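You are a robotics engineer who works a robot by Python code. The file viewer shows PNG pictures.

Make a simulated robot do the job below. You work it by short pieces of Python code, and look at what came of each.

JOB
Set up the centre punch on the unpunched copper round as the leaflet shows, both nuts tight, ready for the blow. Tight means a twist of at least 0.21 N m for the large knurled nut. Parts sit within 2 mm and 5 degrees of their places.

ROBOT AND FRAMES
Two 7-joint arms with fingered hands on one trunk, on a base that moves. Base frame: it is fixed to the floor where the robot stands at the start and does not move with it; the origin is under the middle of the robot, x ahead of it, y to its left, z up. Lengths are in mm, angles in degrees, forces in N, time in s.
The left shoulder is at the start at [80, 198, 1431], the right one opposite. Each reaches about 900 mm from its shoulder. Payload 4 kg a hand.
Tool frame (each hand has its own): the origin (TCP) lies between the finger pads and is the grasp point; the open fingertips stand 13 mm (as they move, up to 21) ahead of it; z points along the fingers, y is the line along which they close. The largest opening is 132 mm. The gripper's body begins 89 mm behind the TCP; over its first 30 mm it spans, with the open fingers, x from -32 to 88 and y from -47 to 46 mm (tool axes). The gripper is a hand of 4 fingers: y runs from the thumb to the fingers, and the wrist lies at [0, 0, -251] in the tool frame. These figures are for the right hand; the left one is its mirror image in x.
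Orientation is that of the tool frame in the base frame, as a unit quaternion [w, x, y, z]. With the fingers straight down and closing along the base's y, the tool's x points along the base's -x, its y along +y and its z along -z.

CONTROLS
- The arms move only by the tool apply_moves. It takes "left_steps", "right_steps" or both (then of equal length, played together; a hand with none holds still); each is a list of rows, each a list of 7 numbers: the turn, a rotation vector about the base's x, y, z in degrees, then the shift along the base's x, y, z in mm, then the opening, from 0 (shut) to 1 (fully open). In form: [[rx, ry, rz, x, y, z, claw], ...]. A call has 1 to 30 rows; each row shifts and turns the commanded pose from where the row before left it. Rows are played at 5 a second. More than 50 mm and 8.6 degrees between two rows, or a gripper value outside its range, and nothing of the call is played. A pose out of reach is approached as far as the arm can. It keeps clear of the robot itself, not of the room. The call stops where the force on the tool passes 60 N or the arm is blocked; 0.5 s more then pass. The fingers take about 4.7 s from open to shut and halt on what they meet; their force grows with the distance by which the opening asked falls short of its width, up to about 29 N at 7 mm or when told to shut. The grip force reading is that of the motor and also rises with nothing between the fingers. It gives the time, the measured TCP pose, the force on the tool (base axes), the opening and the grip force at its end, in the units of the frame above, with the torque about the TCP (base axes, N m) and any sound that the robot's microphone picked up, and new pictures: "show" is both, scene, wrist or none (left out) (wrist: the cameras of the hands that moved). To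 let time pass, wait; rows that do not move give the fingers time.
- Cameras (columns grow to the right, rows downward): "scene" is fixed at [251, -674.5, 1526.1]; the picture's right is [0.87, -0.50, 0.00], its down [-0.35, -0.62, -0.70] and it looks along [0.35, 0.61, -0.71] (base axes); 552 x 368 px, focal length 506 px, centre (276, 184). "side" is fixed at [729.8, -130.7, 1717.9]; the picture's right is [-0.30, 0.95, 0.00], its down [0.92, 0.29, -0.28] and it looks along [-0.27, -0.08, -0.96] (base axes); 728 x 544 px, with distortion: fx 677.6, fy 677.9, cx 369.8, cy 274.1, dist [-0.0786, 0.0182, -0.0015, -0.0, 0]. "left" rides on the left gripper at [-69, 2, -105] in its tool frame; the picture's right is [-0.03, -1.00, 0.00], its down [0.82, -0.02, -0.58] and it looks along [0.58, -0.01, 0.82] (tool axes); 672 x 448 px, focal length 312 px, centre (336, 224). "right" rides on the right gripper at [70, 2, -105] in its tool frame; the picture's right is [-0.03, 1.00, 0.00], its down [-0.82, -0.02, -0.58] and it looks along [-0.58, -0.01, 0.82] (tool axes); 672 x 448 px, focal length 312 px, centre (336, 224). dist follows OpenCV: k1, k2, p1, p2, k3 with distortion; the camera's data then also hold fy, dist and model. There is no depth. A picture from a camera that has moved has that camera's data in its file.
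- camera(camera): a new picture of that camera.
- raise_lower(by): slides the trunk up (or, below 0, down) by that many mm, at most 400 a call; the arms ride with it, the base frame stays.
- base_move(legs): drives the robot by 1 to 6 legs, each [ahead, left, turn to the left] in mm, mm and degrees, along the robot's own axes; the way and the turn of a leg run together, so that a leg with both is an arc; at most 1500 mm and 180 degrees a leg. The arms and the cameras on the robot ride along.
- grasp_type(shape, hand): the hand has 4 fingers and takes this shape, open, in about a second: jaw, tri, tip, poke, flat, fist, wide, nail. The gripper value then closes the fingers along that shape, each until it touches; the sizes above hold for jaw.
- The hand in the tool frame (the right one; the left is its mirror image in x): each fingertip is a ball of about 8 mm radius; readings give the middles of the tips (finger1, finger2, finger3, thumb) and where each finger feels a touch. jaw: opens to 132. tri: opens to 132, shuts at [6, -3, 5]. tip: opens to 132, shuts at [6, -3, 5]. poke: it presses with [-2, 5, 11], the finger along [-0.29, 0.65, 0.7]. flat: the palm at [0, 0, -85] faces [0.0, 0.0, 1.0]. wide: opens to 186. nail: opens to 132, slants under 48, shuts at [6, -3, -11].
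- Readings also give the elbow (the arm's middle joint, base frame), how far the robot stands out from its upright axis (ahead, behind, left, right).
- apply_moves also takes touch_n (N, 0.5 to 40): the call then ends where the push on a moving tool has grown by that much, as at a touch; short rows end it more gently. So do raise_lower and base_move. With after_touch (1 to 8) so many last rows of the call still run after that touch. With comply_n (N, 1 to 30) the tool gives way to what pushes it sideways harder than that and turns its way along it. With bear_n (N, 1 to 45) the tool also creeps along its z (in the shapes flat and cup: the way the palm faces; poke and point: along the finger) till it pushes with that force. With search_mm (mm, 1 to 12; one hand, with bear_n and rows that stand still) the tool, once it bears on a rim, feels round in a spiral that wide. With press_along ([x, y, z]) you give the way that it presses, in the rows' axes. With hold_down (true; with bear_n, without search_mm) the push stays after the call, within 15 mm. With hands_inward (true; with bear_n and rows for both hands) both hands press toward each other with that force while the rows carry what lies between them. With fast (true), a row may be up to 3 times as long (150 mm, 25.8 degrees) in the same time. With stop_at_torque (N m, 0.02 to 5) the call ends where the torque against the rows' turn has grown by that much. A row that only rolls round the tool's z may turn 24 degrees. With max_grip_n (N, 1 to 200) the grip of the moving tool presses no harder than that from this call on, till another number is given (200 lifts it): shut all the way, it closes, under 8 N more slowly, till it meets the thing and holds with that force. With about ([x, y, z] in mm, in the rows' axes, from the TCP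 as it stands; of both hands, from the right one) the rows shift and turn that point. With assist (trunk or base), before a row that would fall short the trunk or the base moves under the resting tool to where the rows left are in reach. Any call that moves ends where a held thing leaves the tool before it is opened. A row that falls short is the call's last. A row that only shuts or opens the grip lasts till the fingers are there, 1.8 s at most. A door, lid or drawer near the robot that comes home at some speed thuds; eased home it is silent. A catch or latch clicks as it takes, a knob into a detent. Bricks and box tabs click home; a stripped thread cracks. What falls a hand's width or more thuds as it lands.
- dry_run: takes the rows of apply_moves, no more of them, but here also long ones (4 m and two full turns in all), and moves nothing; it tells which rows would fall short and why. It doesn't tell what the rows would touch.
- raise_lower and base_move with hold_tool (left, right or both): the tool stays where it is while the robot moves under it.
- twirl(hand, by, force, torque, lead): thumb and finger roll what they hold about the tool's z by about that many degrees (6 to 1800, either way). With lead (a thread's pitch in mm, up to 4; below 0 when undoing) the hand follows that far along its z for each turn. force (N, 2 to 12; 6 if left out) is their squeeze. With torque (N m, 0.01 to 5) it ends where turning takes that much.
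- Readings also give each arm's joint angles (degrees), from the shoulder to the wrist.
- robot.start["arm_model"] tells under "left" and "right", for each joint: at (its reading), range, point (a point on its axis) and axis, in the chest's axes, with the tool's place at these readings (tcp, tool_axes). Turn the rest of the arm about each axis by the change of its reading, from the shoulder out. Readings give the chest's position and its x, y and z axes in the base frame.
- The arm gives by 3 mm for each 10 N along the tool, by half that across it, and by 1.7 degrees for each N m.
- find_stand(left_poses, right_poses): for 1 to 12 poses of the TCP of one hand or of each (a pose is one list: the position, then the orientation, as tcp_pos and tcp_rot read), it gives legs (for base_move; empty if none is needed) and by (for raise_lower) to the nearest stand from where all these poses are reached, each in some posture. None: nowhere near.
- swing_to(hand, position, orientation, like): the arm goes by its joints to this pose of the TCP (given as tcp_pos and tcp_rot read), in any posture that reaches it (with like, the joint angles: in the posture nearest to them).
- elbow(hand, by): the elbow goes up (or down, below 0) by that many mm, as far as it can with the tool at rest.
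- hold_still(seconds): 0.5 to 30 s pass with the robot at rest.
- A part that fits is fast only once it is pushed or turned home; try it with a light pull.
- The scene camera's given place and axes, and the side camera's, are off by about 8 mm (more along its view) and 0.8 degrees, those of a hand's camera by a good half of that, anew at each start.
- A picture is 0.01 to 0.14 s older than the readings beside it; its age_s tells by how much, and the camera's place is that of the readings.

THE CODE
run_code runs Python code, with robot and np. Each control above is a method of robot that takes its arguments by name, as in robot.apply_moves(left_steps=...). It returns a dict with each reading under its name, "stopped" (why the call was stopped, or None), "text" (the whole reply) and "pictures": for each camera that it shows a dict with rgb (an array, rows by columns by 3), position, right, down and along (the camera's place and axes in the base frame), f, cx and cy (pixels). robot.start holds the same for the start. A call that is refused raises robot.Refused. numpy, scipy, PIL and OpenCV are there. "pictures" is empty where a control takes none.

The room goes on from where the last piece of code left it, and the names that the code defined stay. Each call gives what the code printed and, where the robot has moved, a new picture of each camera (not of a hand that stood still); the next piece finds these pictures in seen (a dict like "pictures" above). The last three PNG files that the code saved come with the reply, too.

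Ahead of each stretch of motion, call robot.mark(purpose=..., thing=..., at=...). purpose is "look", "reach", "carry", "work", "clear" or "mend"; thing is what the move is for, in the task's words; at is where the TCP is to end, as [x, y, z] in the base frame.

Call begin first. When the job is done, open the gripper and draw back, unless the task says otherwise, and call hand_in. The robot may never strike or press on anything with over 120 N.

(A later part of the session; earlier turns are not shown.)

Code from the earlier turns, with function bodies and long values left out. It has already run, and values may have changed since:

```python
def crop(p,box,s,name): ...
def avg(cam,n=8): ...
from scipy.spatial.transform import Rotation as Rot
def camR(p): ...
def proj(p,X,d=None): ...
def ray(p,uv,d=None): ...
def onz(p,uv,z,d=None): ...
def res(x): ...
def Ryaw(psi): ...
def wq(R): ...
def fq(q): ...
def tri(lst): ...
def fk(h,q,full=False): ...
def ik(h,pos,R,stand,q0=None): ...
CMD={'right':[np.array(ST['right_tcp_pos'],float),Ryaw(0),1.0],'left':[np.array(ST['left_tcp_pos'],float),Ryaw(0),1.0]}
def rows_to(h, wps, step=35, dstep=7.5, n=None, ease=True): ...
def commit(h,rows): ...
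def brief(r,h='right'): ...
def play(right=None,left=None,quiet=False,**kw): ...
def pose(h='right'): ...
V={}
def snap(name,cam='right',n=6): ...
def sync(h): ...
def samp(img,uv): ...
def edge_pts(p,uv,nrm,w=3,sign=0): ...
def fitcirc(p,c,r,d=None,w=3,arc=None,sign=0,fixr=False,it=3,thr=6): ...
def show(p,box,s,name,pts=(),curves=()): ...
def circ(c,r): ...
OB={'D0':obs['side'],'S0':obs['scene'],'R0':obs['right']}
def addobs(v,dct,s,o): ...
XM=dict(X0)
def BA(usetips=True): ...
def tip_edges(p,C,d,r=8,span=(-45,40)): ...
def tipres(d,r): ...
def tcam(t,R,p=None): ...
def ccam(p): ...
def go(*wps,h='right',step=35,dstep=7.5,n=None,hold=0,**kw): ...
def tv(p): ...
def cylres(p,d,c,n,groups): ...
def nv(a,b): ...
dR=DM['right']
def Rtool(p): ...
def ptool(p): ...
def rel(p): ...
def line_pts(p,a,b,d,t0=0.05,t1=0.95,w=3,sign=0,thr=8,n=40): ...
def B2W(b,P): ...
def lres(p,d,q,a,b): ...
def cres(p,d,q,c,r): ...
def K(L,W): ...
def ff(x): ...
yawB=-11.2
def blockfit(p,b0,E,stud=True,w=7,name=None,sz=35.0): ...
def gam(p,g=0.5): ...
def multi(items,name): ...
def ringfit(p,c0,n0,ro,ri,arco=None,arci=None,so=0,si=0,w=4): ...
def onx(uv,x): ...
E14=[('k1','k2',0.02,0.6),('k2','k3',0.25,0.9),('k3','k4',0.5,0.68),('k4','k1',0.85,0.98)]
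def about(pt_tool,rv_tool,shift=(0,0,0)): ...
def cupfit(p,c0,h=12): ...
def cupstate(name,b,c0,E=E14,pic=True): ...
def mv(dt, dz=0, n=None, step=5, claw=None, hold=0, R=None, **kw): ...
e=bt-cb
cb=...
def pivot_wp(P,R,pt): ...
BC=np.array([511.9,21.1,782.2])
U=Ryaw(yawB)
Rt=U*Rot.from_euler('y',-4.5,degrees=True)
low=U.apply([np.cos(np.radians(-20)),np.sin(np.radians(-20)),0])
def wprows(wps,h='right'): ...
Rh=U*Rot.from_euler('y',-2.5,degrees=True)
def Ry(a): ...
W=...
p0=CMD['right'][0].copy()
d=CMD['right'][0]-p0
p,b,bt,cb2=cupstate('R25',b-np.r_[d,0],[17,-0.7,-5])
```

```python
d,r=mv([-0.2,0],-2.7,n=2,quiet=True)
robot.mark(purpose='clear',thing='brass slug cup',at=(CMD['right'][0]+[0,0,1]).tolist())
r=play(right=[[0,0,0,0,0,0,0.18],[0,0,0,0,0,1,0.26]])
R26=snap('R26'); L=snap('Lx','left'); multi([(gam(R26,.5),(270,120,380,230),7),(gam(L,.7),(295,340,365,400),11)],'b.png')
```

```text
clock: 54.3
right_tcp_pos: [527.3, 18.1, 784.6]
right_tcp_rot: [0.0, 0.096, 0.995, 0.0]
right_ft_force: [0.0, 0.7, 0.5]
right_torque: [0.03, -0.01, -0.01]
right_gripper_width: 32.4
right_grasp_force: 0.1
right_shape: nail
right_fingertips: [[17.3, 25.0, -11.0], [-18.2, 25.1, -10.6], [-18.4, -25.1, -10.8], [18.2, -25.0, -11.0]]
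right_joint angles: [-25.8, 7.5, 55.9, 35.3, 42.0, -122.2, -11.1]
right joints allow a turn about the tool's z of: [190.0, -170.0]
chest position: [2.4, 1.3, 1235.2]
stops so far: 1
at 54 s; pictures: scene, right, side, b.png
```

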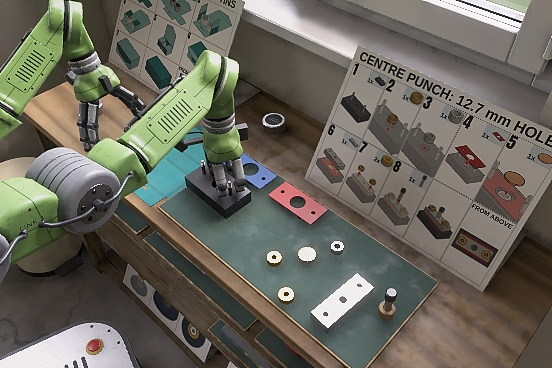

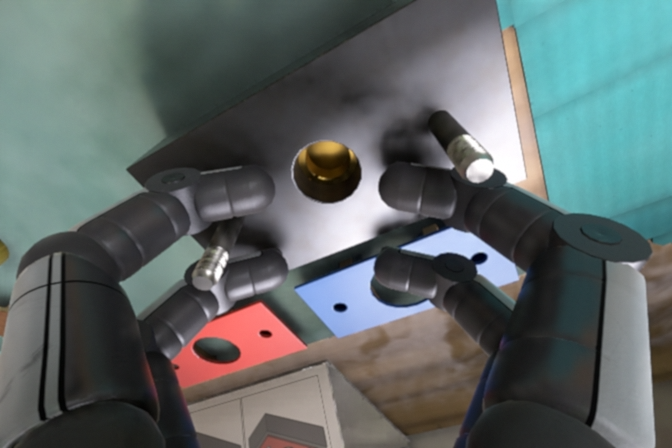

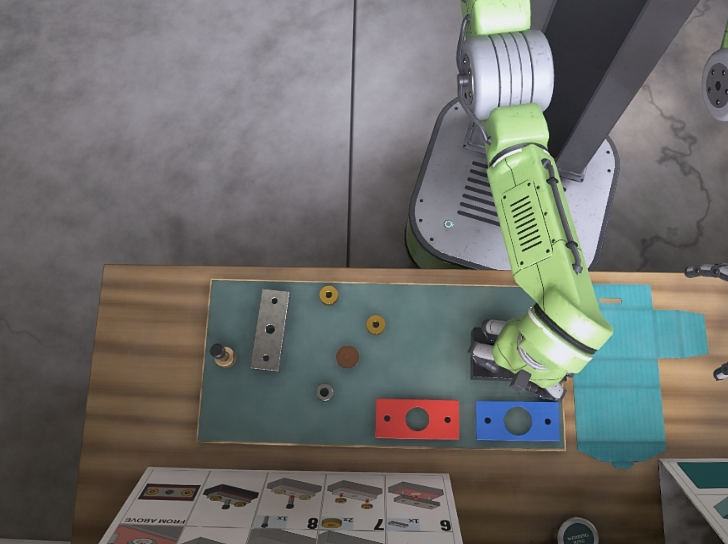

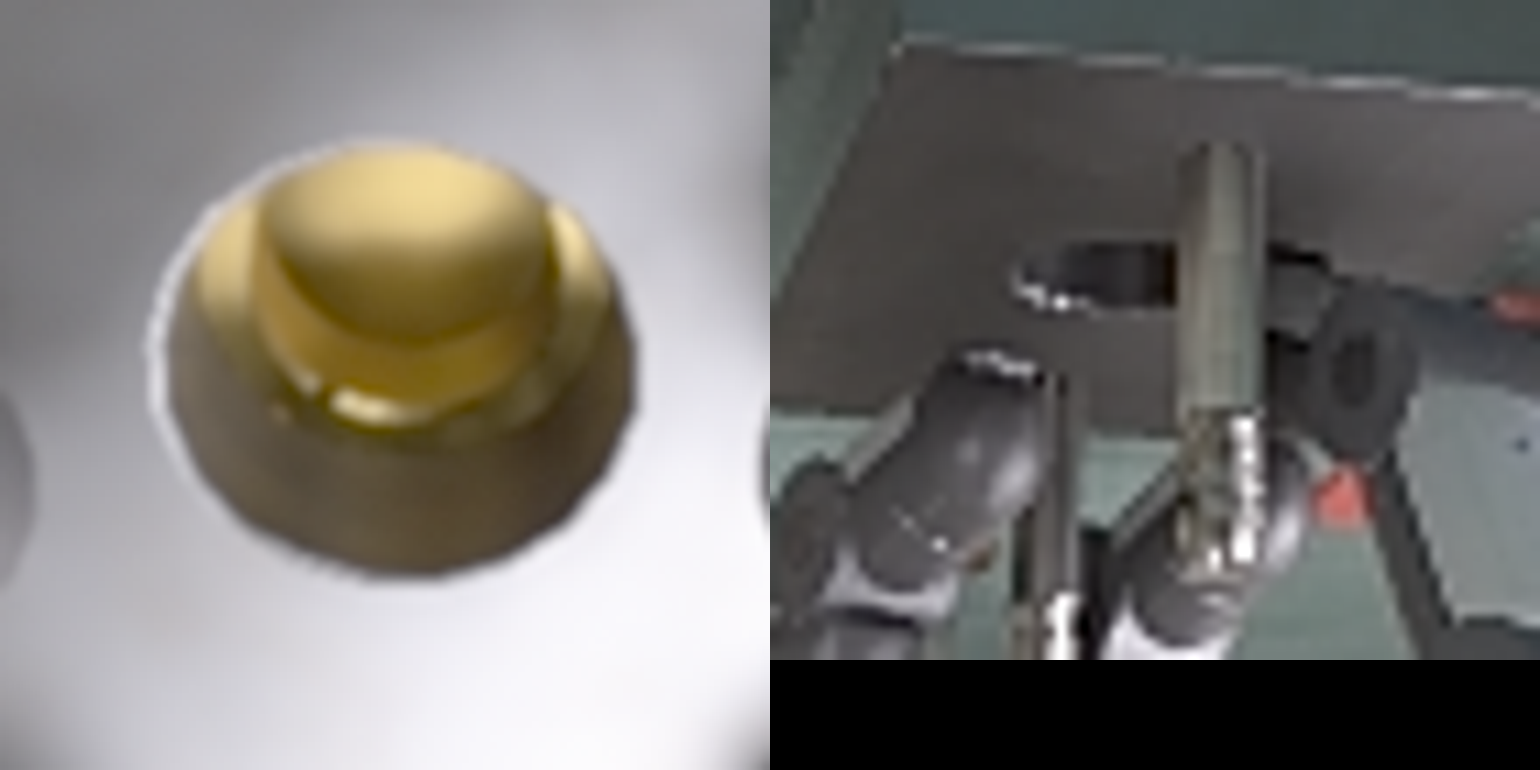

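```python
b=blockfit(R26,b+[0,0,1.5,0],E14); bt=Rtool(R26).inv().apply(b[:3])
show(gam(R26,.5),(280,125,375,215),9,'a.png',[],[proj(tv(R26),circ(bt+[0,0,14],rr),dR) for rr in(12,9)])
p0=CMD['right'][0].copy(); dieC=np.array([642.3,-223.8,765.0]); T=dieC-U.apply([17.8,0,-5.1])
robot.mark(purpose='reach',thing='steel die',at=T.tolist())
r=go((p0+[0,0,42],None,0.27),(p0+[18,-40,52],None,None),(T+[-12,28,42],None,None),(T+[0,0,18],None,None),step=28,hold=1)
R27=snap('R27'); q=rel(R27)
c0=dieC-CMD['right'][0]
show(gam(R27,.7),(230,80,430,240),7,'b.png',[],[proj(q,circ(c0,12),dR),proj(q,circ(c0-[0,0,14],12),dR)])
```

```text
block [-16.81   3.05  -0.84 104.02] 0.16659492787004948 [31, 40, 40, 40] abs [511.06  21.08 783.29] cmd [512.05  21.14 781.8 ]
clock: 57.6
right_tcp_pos: [659.8, -227.5, 780.9]
right_tcp_rot: [0.0, 0.096, 0.995, 0.0]
right_ft_force: [-0.9, 0.7, 0.1]
right_torque: [0.01, 0.0, 0.05]
right_gripper_width: 34.9
right_grasp_force: 0.1
right_shape: nail
right_fingertips: [[17.5, 26.4, -11.0], [-17.7, 26.3, -12.1], [-18.4, -25.1, -10.8], [18.2, -25.0, -11.0]]
right_joint angles: [2.9, 38.1, 27.4, 25.3, 35.7, -110.5, -46.1]
right joints allow a turn about the tool's z of: [220.0, -130.0]
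chest position: [2.2, -0.7, 1233.7]
stops so far: 1
at 58 s; pictures: scene, right, side, a.png, b.png
```

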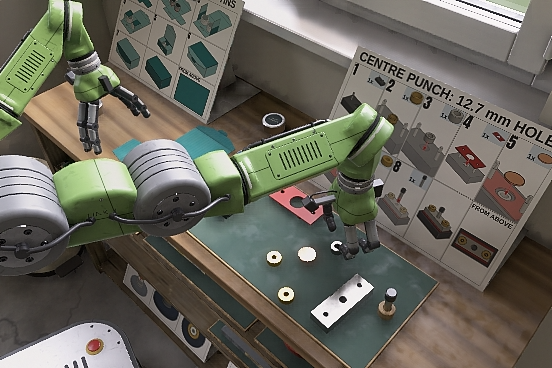

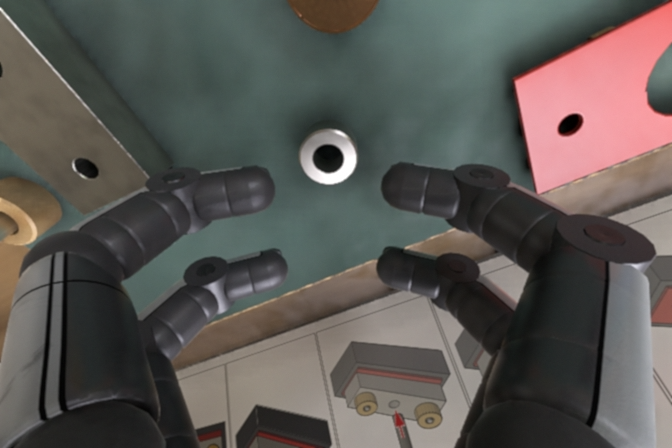

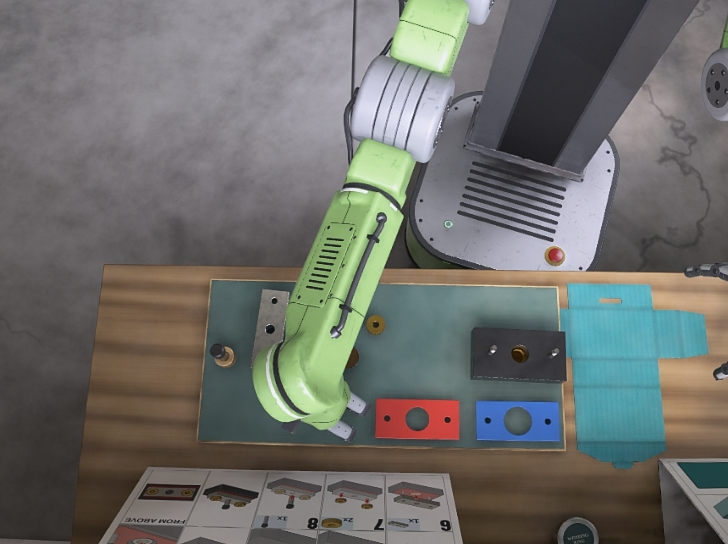

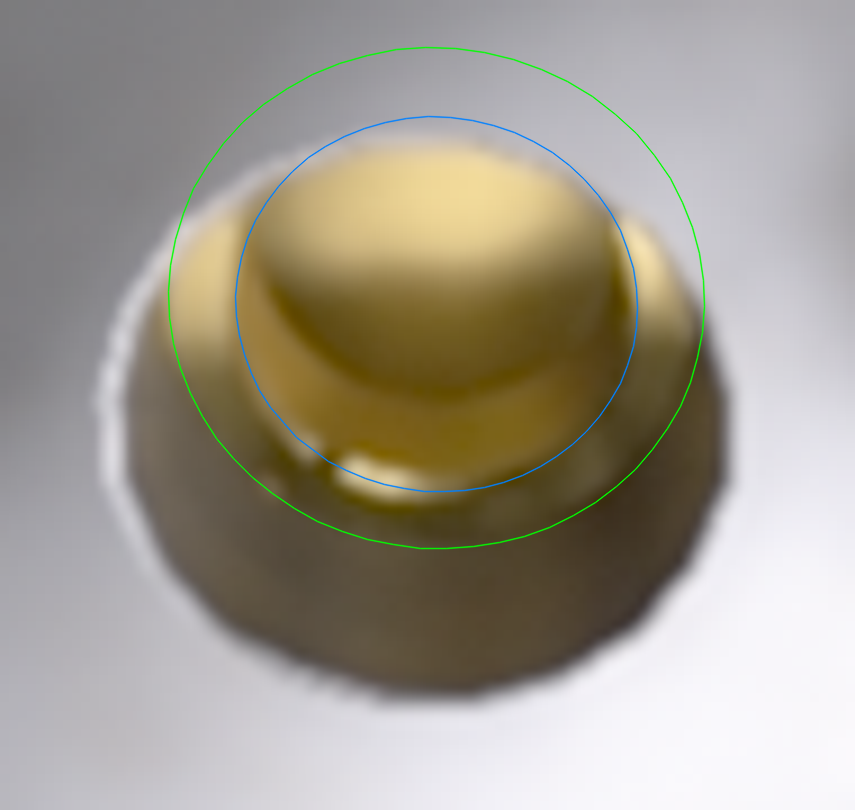

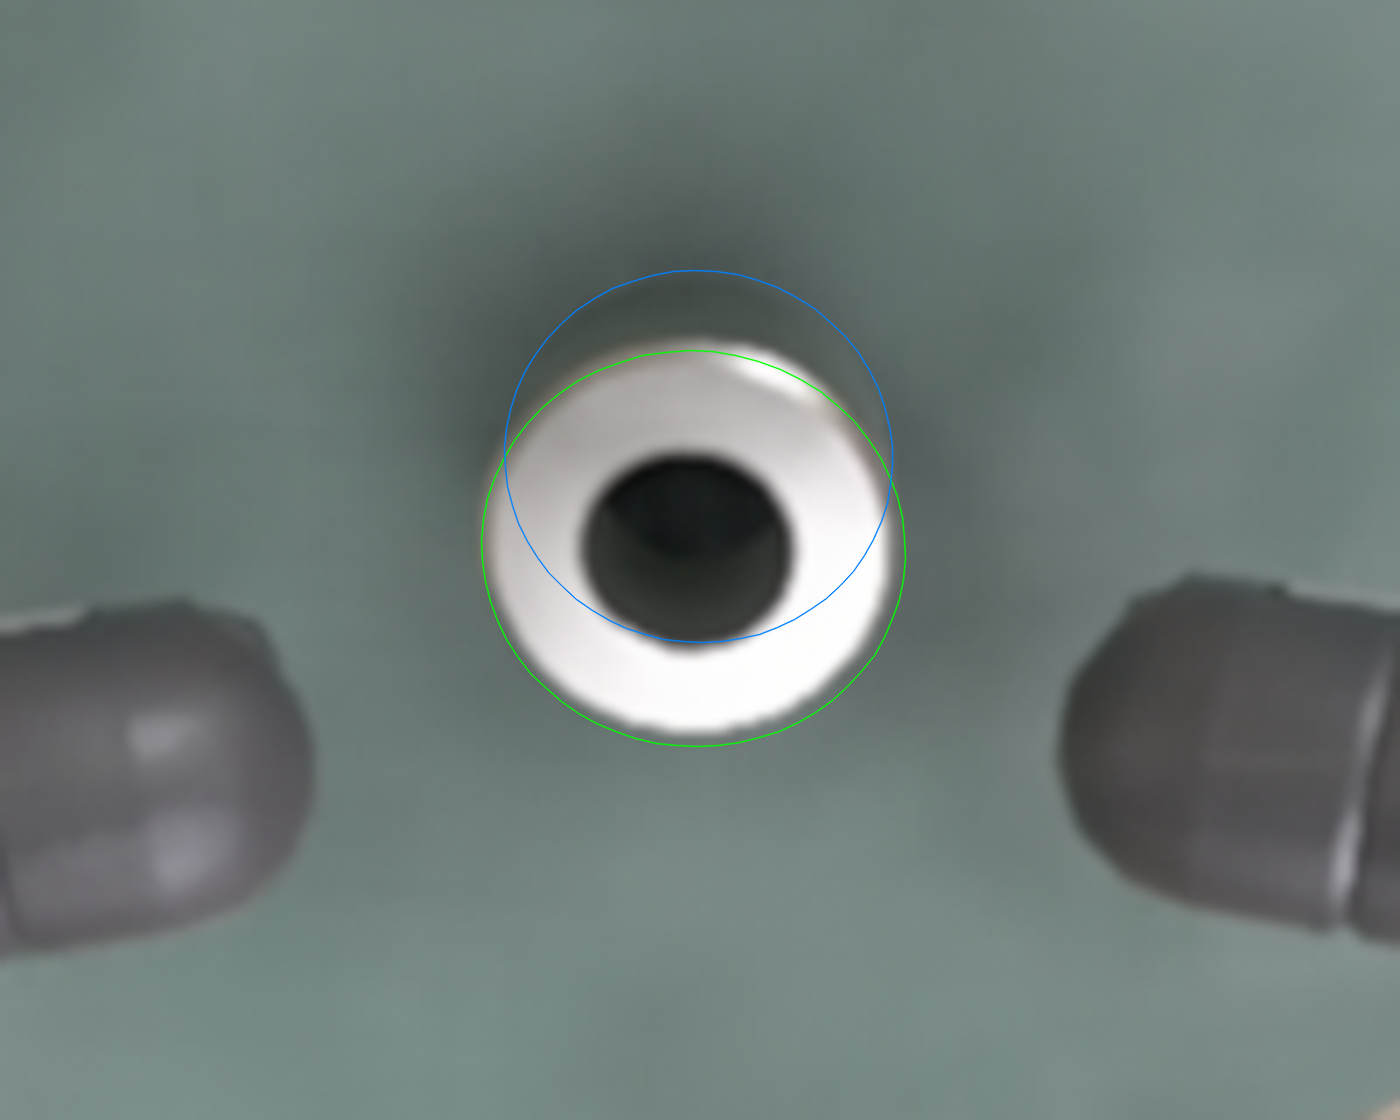

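```python
r=go((T+[0,0,-0.5],None,0.25),step=6,hold=1)
R28=snap('R28')
for v,p in(('R27',R27),('R28',R28)):
    c0=XM['die']-ptool(p); q=rel(p)
    fi=fitcirc(q,c0,6.1,dR,sign=1,w=6); fo=fitcirc(q,fi['c'],11.5,dR,sign=-1); print(v,fi['c']+ptool(p),fi['r'],fo['r'],Rtool(p).inv().apply(fi['c']))
    fr=fitcirc(q,XM['r1']-ptool(p),4.2,dR,sign=1,w=5); print(fr['c']+ptool(p),fr['r'],fr['rms'])
    OB[v]={'die':fi['uv'],'r1':fr['uv']}
for v in('R2','R3','R4'):
    fi=fitcirc(V[v],onz(V[v],OB[v]['die'],764.3,dR)[0],6.1,dR,sign=1); print(v,fi['c'],fi['r']); OB[v]['die']=fi['uv']
dm,dv,X,c=BA(True); print(c,dm['right'],dv['R28'],X['die'],X['cup'],X['r1'],X['cop'],X['nutA'],X['nutB'],X['bore'])
q=rel(R28); c0=onz(q,OB['R28']['die'],X['die'][2]-ptool(R28)[2],dR)[0]; print(Rtool(R28).inv().apply(c0))
show(gam(R28,.7),(230,100,430,240),7,'b.png',[],[proj(q,circ(c0-[0,0,1],12),dR),proj(q,circ(c0-[0,0,13],12),dR)])
```

```text
clock: 59.1
right_tcp_pos: [659.9, -228.6, 761.4]
right_tcp_rot: [0.0, 0.096, 0.995, 0.0]
right_ft_force: [0.8, -0.9, 0.8]
right_torque: [0.0, -0.01, -0.01]
right_gripper_width: 34.1
right_grasp_force: 0.0
right_shape: nail
right_fingertips: [[17.7, 25.3, -11.0], [-17.9, 25.5, -11.1], [-17.5, -24.2, -10.2], [18.2, -25.0, -11.0]]
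right_joint angles: [3.0, 39.7, 23.6, 24.7, 33.7, -106.5, -48.2]
right joints allow a turn about the tool's z of: [220.0, -120.0]
chest position: [2.4, -0.8, 1233.7]
stops so far: 1
R27 [ 642.55 -224.67  764.01] 6.22717656757424 11.496158662417113 [16.82 -0.33 15.95]
[ 650.01 -129.94  761.4 ] 4.405986530376601 0.030669296189886452
R28 [ 642.93 -224.47  764.01] 6.255778325198982 11.503142597682062 [17.26  0.71 -2.9 ]
[ 650.35 -129.73  761.4 ] 4.45549354674074 0.025498476578676765
R2 [ 641.33 -225.13  764.3 ] 6.04081006963258
R3 [ 641.92 -225.53  764.3 ] 6.116026625237404
R4 [ 643.06 -224.64  764.3 ] 6.219484228595926
76.18992209129998 [ 2.66 -0.9   2.51  0.36  0.03  0.09] [-0.16 -0.21  0.08 -0.01  0.01 -0.01] [ 642.47 -224.51  764.08] [ 662.51 -288.15  762.08] [ 650.06 -130.1   761.3 ] [ 584.64 -209.53  761.42] [ 506.62 -264.28  761.95] [ 527.55 -185.66  762.51] [511.61  20.26 783.57]
[17.29  0.71 -2.97]
at 59 s; pictures: scene, right, side, b.png
```

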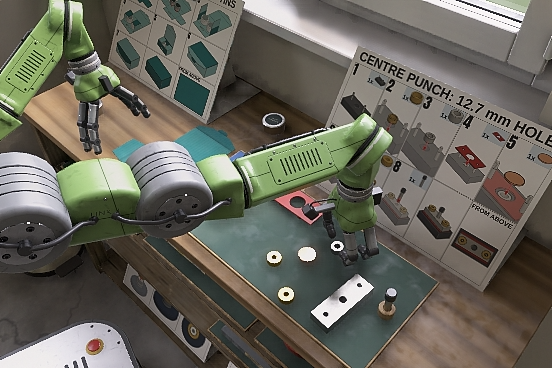

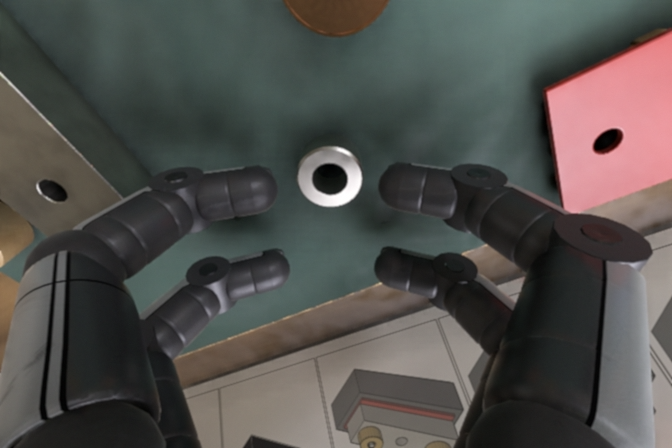

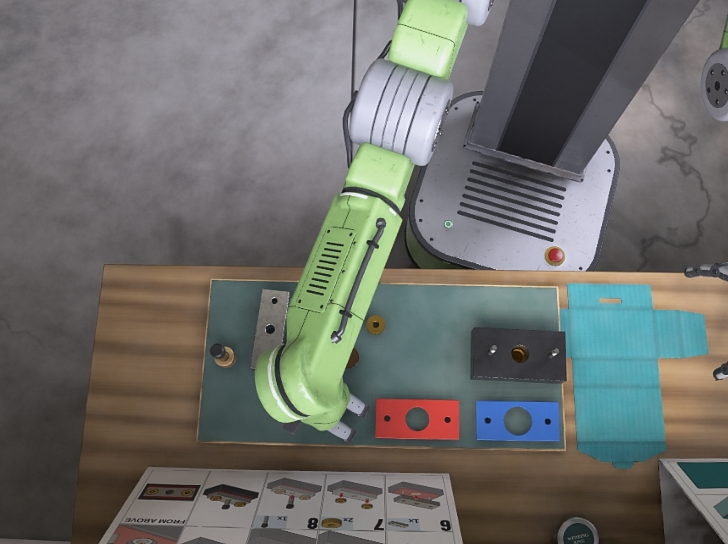

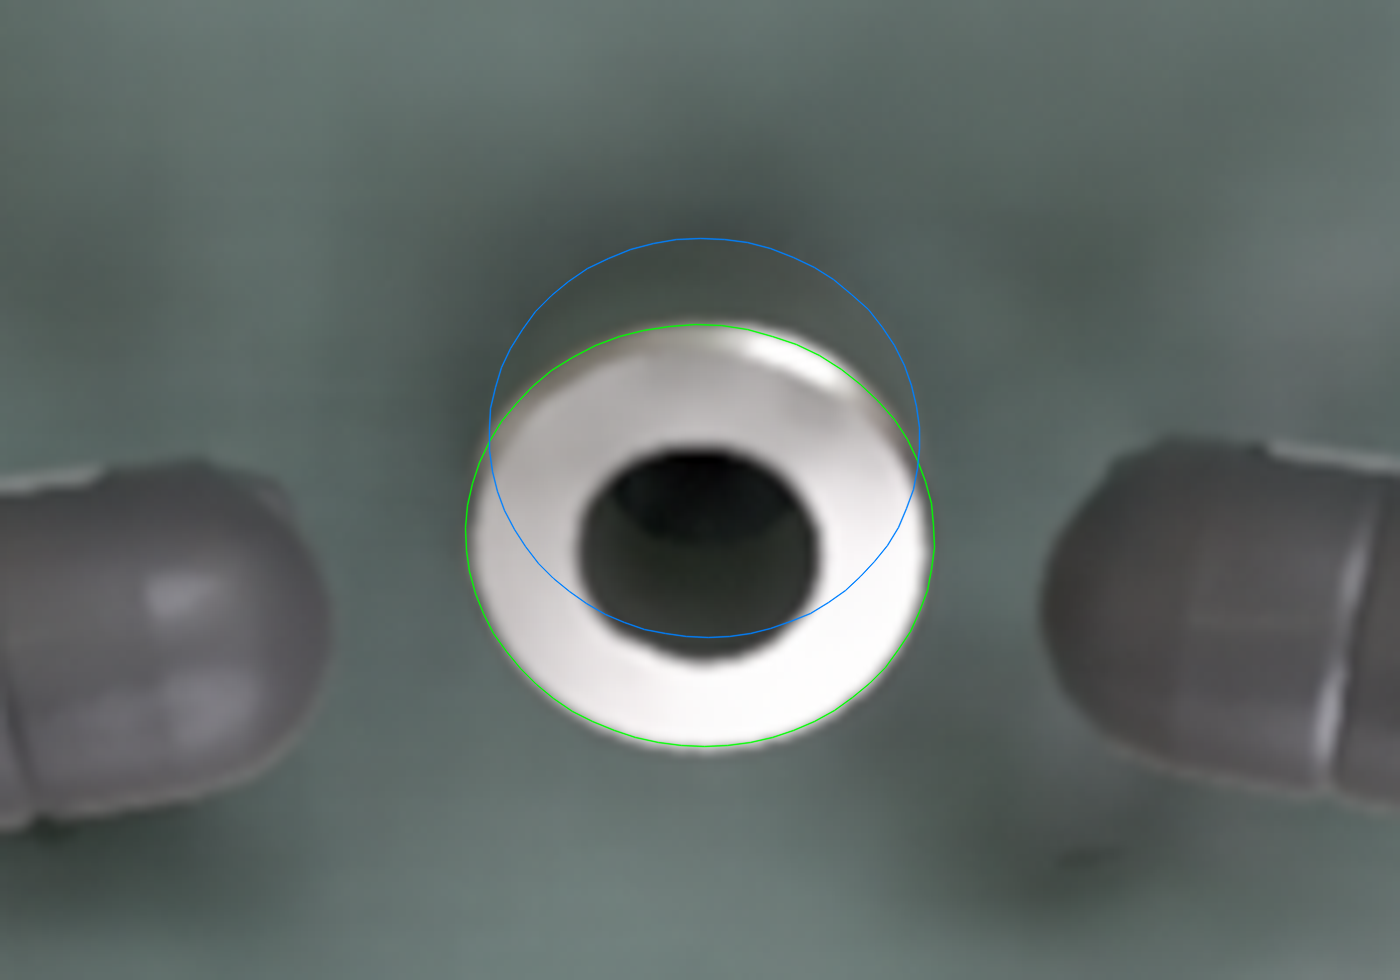

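```python
XM.update(X)
d,r=mv([-0.4,0.5],-2.1,n=2,claw=0.22,quiet=True)
R29=snap('R29'); q=rel(R29)
fi=fitcirc(q,XM['die']-ptool(R29),6.2,dR,sign=1,w=5); fo=fitcirc(q,fi['c'],11.5,dR,sign=-1); ct=Rtool(R29).inv().apply(fi['c']); print(ct,fi['r'],fo['r'],ptool(R29),CMD['right'][0])
if -6.3<ct[2]<-4.6 and abs(ct[0]-18)<1.3:
    r=play(right=[[0,0,0,0,0,0,0.08]]*5,max_grip_n=5)
    R30=snap('R30'); fi=fitcirc(tv(R30),[18,0,-5.6],6.2,dR,sign=1,w=5); print(fi['c'],fi['r'])
    crop(gam(R30,.7),(230,100,430,240),7,'b.png')
```

```text
[17.97 -0.76 -5.7 ] 6.249873160103218 11.832542205917601 [ 660.9  -226.63  758.41] [ 660.25 -226.84  757.3 ]
clock: 61.6
right_tcp_pos: [659.6, -227.6, 758.5]
right_tcp_rot: [0.0, 0.096, 0.995, 0.0]
right_ft_force: [-0.6, -0.3, 0.7]
right_mean force: [0.06, 0.05, 0.52]
right_torque: [-0.02, 0.02, -0.01]
right_gripper_width: 14.0
right_grasp_force: 5.1
right_shape: nail
right_fingertips: [[19.0, 16.5, -10.5], [-18.4, 8.5, -12.6], [-17.5, -9.3, -14.7], [18.6, -18.2, -10.9]]
right_touch: [[20.4, 11.0, -4.0], -, -, [17.5, -12.9, -3.8]]
right_joint angles: [2.9, 40.3, 22.8, 24.4, 33.3, -105.8, -48.4]
right joints allow a turn about the tool's z of: [220.0, -120.0]
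chest position: [2.2, -0.7, 1233.7]
stops so far: 1
[17.97 -0.9  -5.6 ] 6.234465001776498
at 62 s; pictures: scene, right, side, b.png
```

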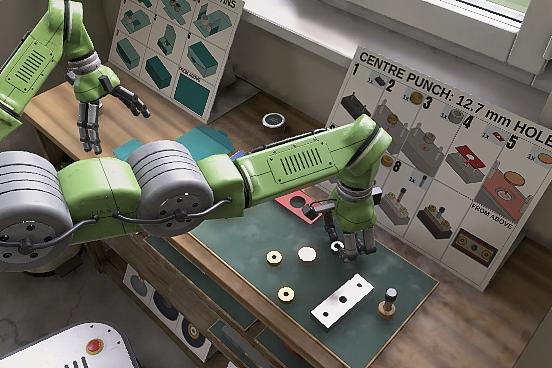

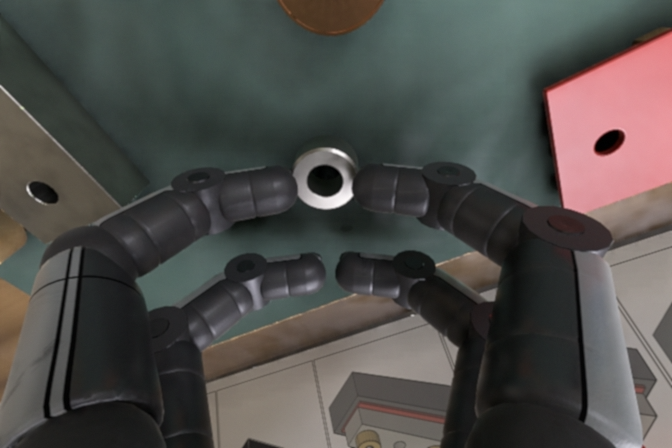

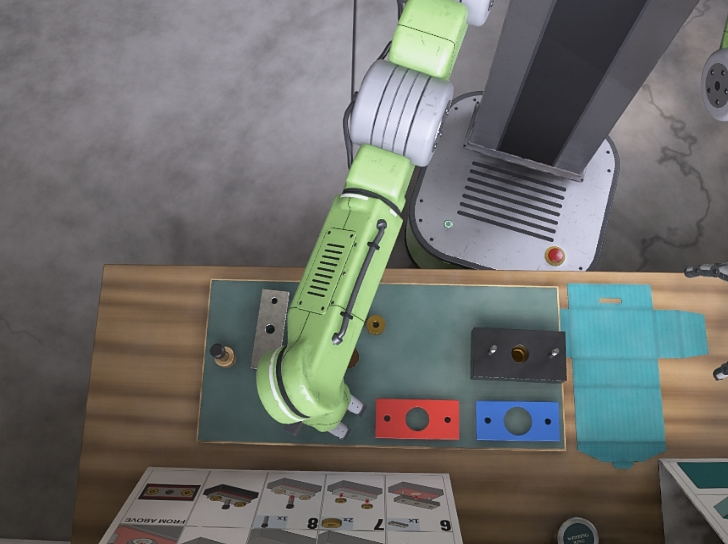

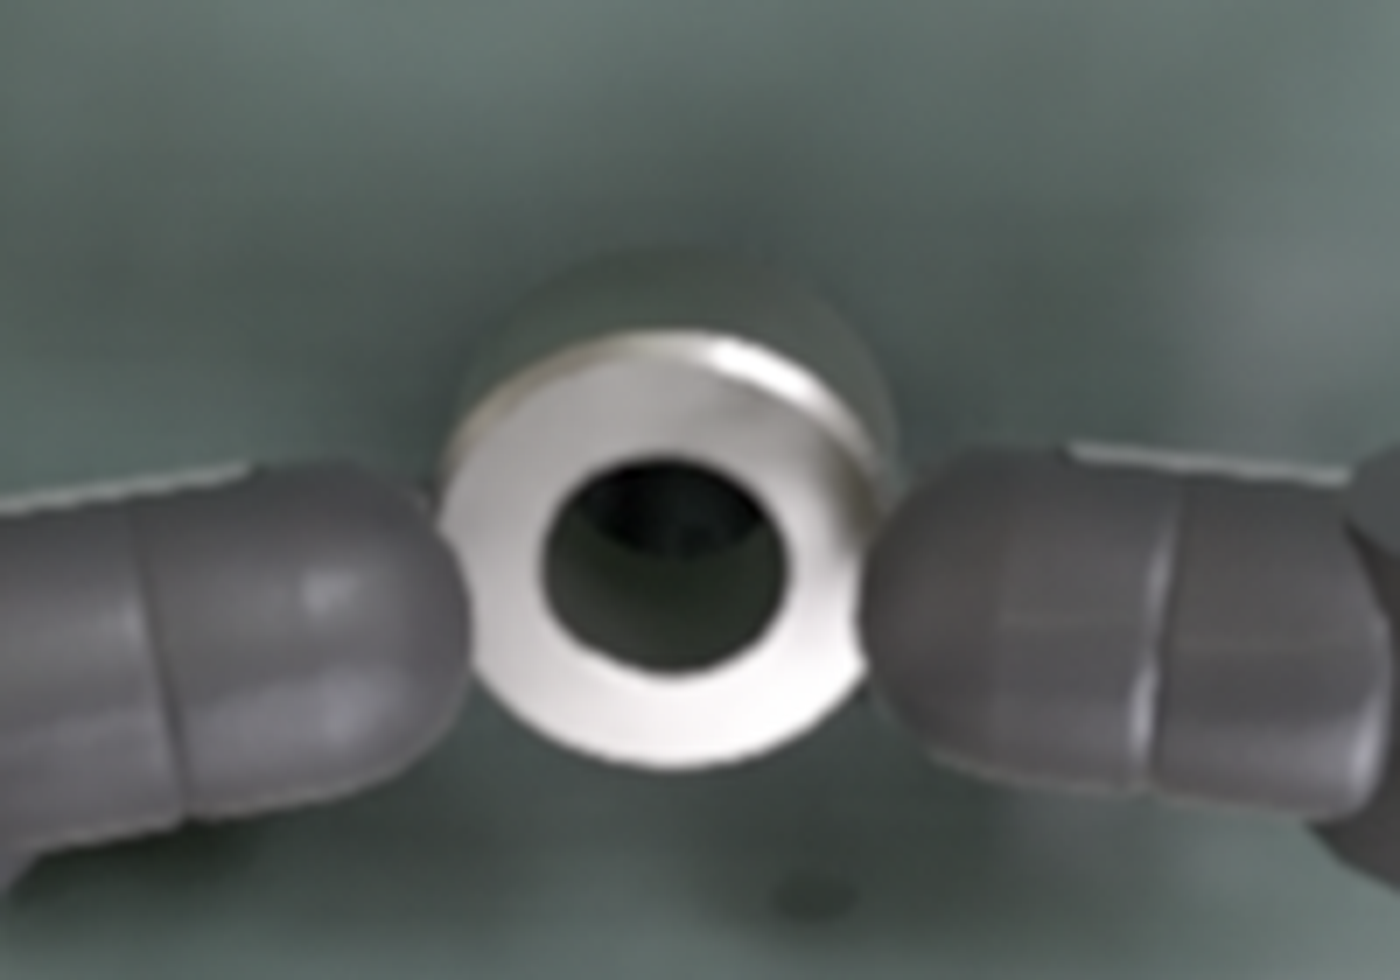

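```python
def diefit(p,c0=(18,-0.9,-5.6),ref=None):
    t=tv(p); fi=fitcirc(t,c0,6.24,dR,sign=1,w=5); fo=fitcirc(t,fi['c'],11.3,dR,sign=-1,arc=[(125,235)]); fb=fitcirc(t,fi['c']+[0,0,13],12,dR,arc=[(-50,50)],fixr=True,w=3,thr=2)
    print('die top',fi['c'],round(fi['r'],2),round(fo['r'],2),'bottom',fb['c'],round(fb['rms'],2),len(fb['pts'])); return fi,fb
diefit(R30)
db=np.array([18,-0.9,8.4]); p0=CMD['right'][0].copy(); T=BC-U.apply(db)
robot.mark(purpose='carry',thing='steel die',at=(T-[0,0,9]).tolist())
r=play(right=[[0,0,0,0,0,dz,0.08] for dz in(3,5,5)])
fi,fb=diefit(snap('R31'))
if abs(fi['c'][0]-18)<0.8 and r['right_grasp_force']>3:
    r=go((p0+[-8,18,48],None,None),(p0+[-45,90,72],None,None),([T[0]+8,T[1]-20,833],None,None),([T[0],T[1],831],None,None),step=22,hold=1)
    R32=snap('R32'); fi,fb=diefit(R32)
    b=blockfit(R32,np.r_[XM['bore']-ptool(R32),104.2],[('k1','k2',0.02,0.6),('k2','k3',0.3,0.97),('k3','k4',0.02,0.3),('k4','k1',0.62,0.97)],name='a.png')
```

```text
die top [17.97 -0.9  -5.6 ] 6.23 11.38 bottom [17.97 -0.8   7.4 ] 0.07 30
clock: 62.8
right_tcp_pos: [659.0, -227.1, 771.3]
right_tcp_rot: [0.001, 0.096, 0.995, -0.001]
right_ft_force: [0.6, 0.5, -0.5]
right_torque: [0.02, 0.0, -0.03]
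right_gripper_width: 13.8
right_grasp_force: 5.2
right_shape: nail
right_fingertips: [[19.0, 16.5, -10.5], [-18.4, 8.5, -12.6], [-17.5, -9.3, -14.7], [18.6, -18.2, -10.9]]
right_touch: [[19.9, 11.1, -4.3], -, -, [15.6, -13.6, -2.5]]
right_joint angles: [2.9, 38.7, 25.9, 24.9, 34.7, -108.6, -47.0]
right joints allow a turn about the tool's z of: [220.0, -130.0]
chest position: [2.4, -0.8, 1233.7]
stops so far: 1
die top [18.06 -1.03 -5.6 ] 6.3 11.5 bottom [17.76 -0.49  7.4 ] 0.16 28
clock: 66.1
right_tcp_pos: [529.2, 16.9, 832.4]
right_tcp_rot: [0.0, 0.095, 0.995, -0.003]
right_ft_force: [-0.3, -0.6, -0.2]
right_torque: [-0.01, 0.01, 0.0]
right_gripper_width: 13.9
right_grasp_force: 5.4
right_shape: nail
right_fingertips: [[19.0, 16.5, -10.5], [-18.4, 8.5, -12.6], [-17.5, -9.3, -14.7], [18.6, -18.2, -10.9]]
right_touch: [[19.7, 11.2, -3.5], -, -, [17.4, -13.9, -3.3]]
right_joint angles: [-25.9, 6.7, 65.4, 31.4, 46.7, -130.0, -6.2]
right joints allow a turn about the tool's z of: [180.0, -190.0]
chest position: [2.4, 0.3, 1233.9]
stops so far: 1
die top [18.41 -1.04 -5.6 ] 6.31 11.01 bottom [18.32 -0.76  7.4 ] 0.03 34
block [-17.2    2.55 -48.93 104.39] 0.16480887502523536 [36, 40, 40, 37] abs [511.12  20.19 782.62] cmd [512.53  21.04 782.07]
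at 66 s; pictures: scene, right, side, a.png
```

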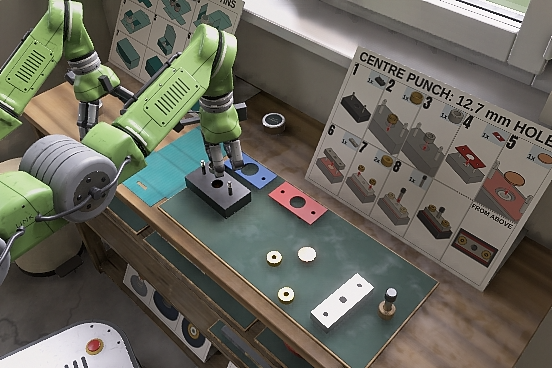

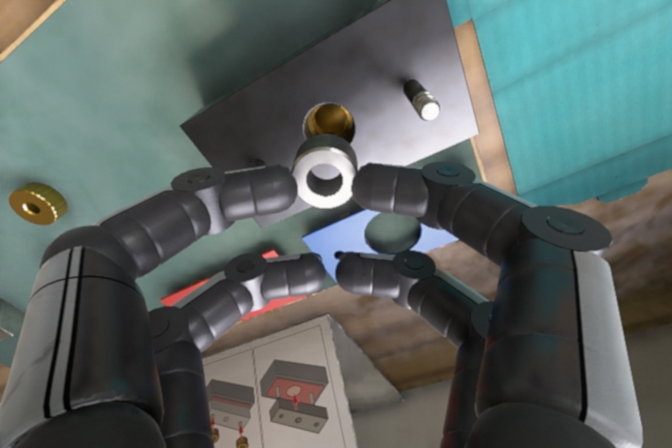

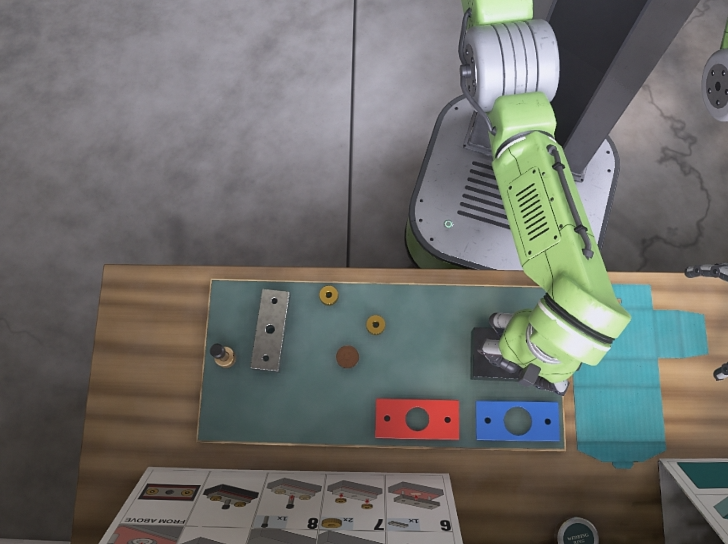

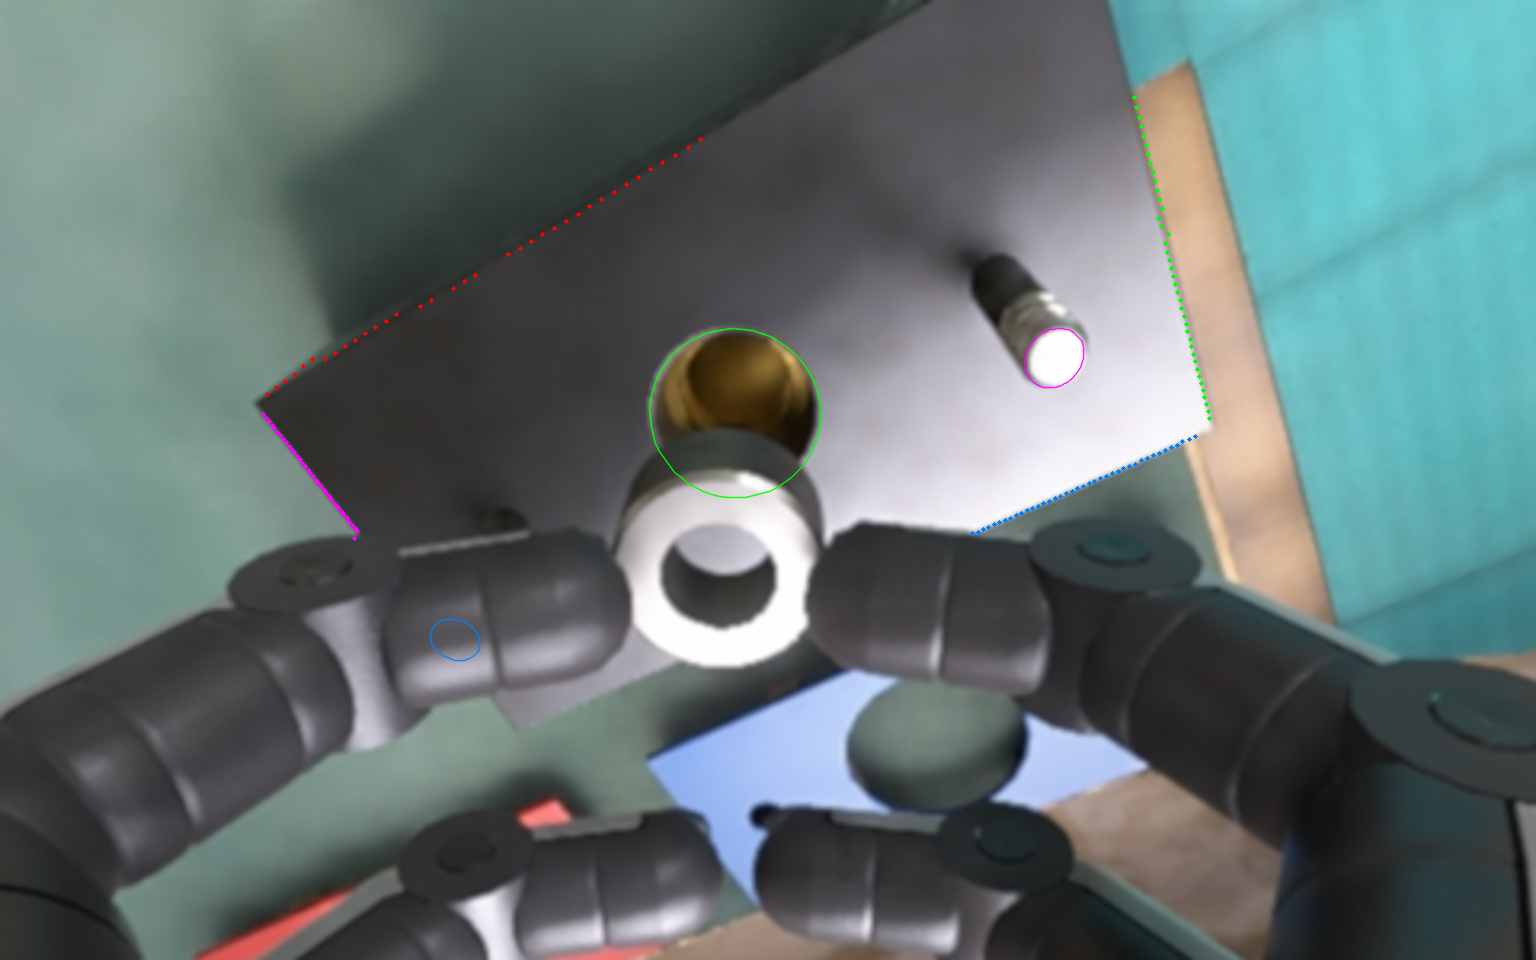

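```python
db=np.array([18.15,-0.75,8.5]); BC=np.array([512.15,21.0,782.1]); low=U.apply([np.cos(np.radians(-10)),np.sin(np.radians(-10)),0]); Rt=Ry(-5.5)
r=go(pivot_wp(BC-0.8*low+[0,0,20],Ry(-2),db),pivot_wp(BC-1.3*low+[0,0,1.6],Rt,db),step=7,hold=1)
def diestate(name,pic=True):
    p=snap(name); b=blockfit(p,np.r_[BC-CMD['right'][0],104.2],E14,w=8); fi,fb=diefit(p,(18.3,-1,-5.6))
    print('top-bore',U.inv().apply(Rtool(p).apply(fi['c'])-b[:3]),'bottom-bore',U.inv().apply(Rtool(p).apply(fb['c']+[0,0,1])-b[:3]))
    L=snap('Lx','left'); multi([(gam(p,.6),(270,120,380,230),7),(gam(L,.7),(295,340,365,400),11)],'b.png')
diestate('R33')
```

```text
clock: 67.7
right_tcp_pos: [529.7, 18.4, 794.6]
right_tcp_rot: [0.048, 0.097, 0.994, -0.006]
right_ft_force: [-0.3, 0.0, -0.5]
right_torque: [-0.01, 0.02, -0.01]
right_gripper_width: 13.9
right_grasp_force: 5.4
right_shape: nail
right_fingertips: [[19.0, 16.5, -10.5], [-18.4, 8.5, -12.6], [-17.5, -9.3, -14.7], [18.6, -18.2, -10.9]]
right_touch: [[20.3, 10.9, -3.0], -, -, [17.8, -13.2, -2.8]]
right_joint angles: [-27.6, 2.0, 61.0, 38.5, 37.3, -120.0, -11.1]
right joints allow a turn about the tool's z of: [190.0, -170.0]
chest position: [2.3, 0.1, 1233.9]
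stops so far: 1
block [-17.84   1.92 -11.22 104.02] 0.30037074638702976 [28, 40, 40, 40] abs [511.36  20.38 783.23] cmd [512.68  20.27 782.69]
die top [18.26 -1.03 -5.6 ] 6.2 11.54 bottom [18.15 -0.62  7.4 ] 0.05 34
top-bore [  0.84   0.54 -15.04] bottom-bore [-0.62  0.91 -1.11]
at 68 s; pictures: scene, right, side, b.png
```

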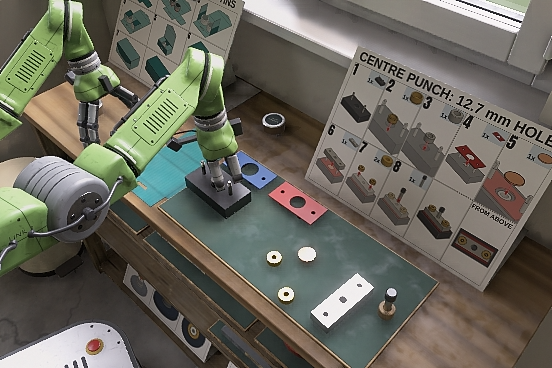

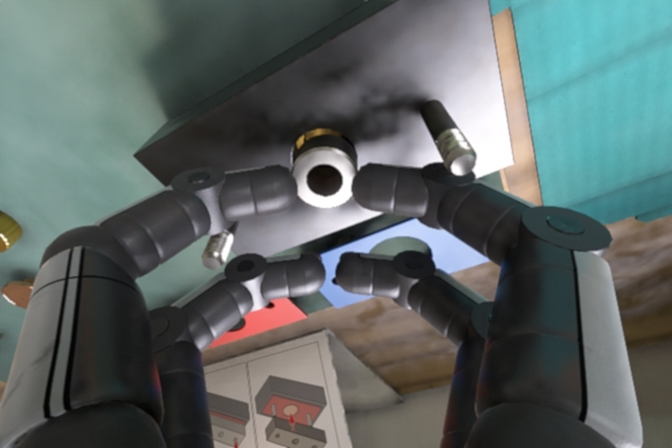

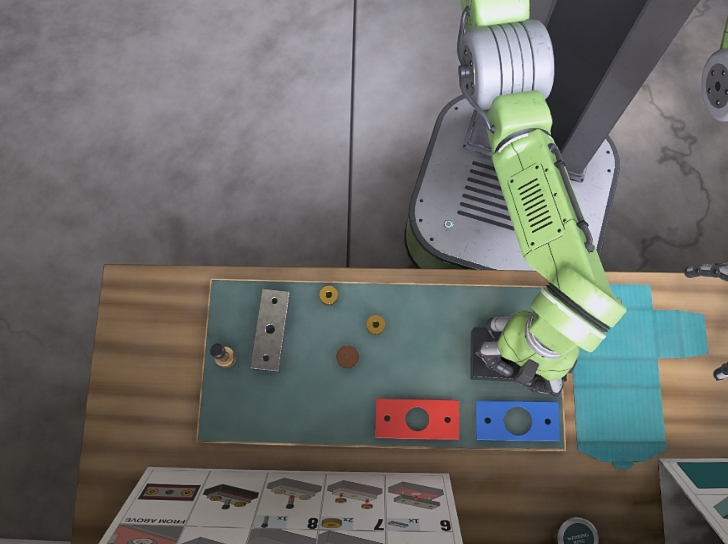

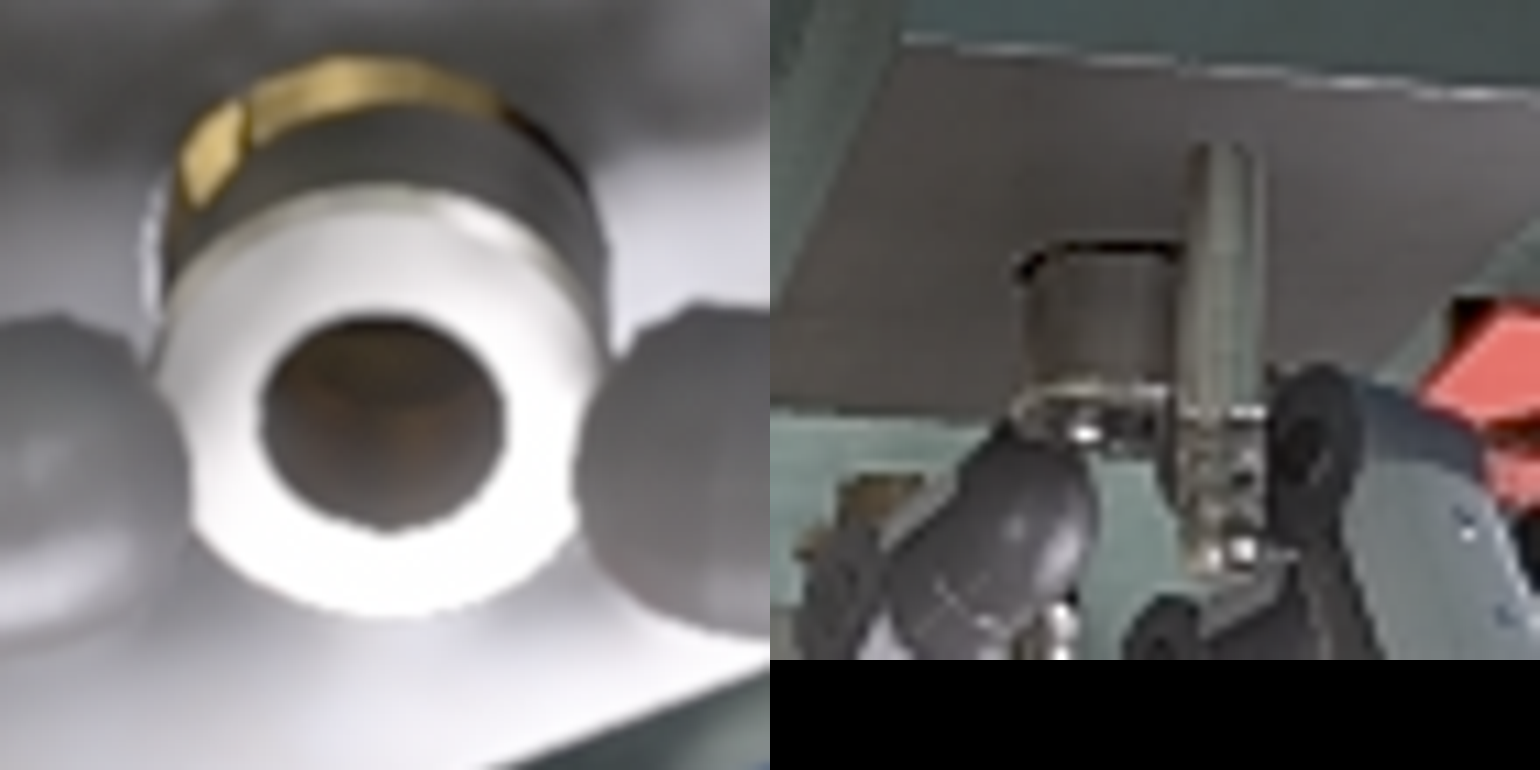

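```python
BC=np.array([512.25,20.8,782.2])
W=[pivot_wp(BC+a*low+[0,0,z],Rt,db) for a,z in[(-1.2,0.8),(-1.1,0.2),(-0.6,-0.2),(0.1,-0.5),(0.7,-0.9),(0.7,-1.6),(0.5,-2.3)]]
r=play(right=wprows(W)); diestate('R34')
```

```text
clock: 69.3
right_tcp_pos: [526.8, 17.3, 791.1]
right_tcp_rot: [0.048, 0.097, 0.994, -0.006]
right_ft_force: [0.0, 0.1, 0.7]
right_torque: [0.07, 0.0, 0.03]
right_gripper_width: 13.9
right_grasp_force: 4.8
right_shape: nail
right_fingertips: [[19.0, 16.5, -10.5], [-18.4, 8.5, -12.6], [-17.5, -9.3, -14.7], [18.6, -18.2, -10.9]]
right_touch: [[20.9, 11.0, -3.2], -, -, [15.7, -12.9, -3.3]]
right_joint angles: [-27.5, 1.6, 60.8, 38.8, 37.1, -119.6, -11.3]
right joints allow a turn about the tool's z of: [190.0, -170.0]
chest position: [2.4, 0.2, 1233.9]
stops so far: 1
block [-16.63   2.95  -7.96 104.08] 0.3513247605109964 [31, 40, 40, 40] abs [510.75  20.82 782.96] cmd [512.19  21.14 782.14]
die top [18.28 -0.95 -5.6 ] 6.22 11.68 bottom [17.64 -0.52  7.4 ] 0.17 33
top-bore [  1.85  -0.64 -11.8 ] bottom-bore [-0.13 -0.25  2.08]
at 69 s; pictures: scene, right, side, b.png
```

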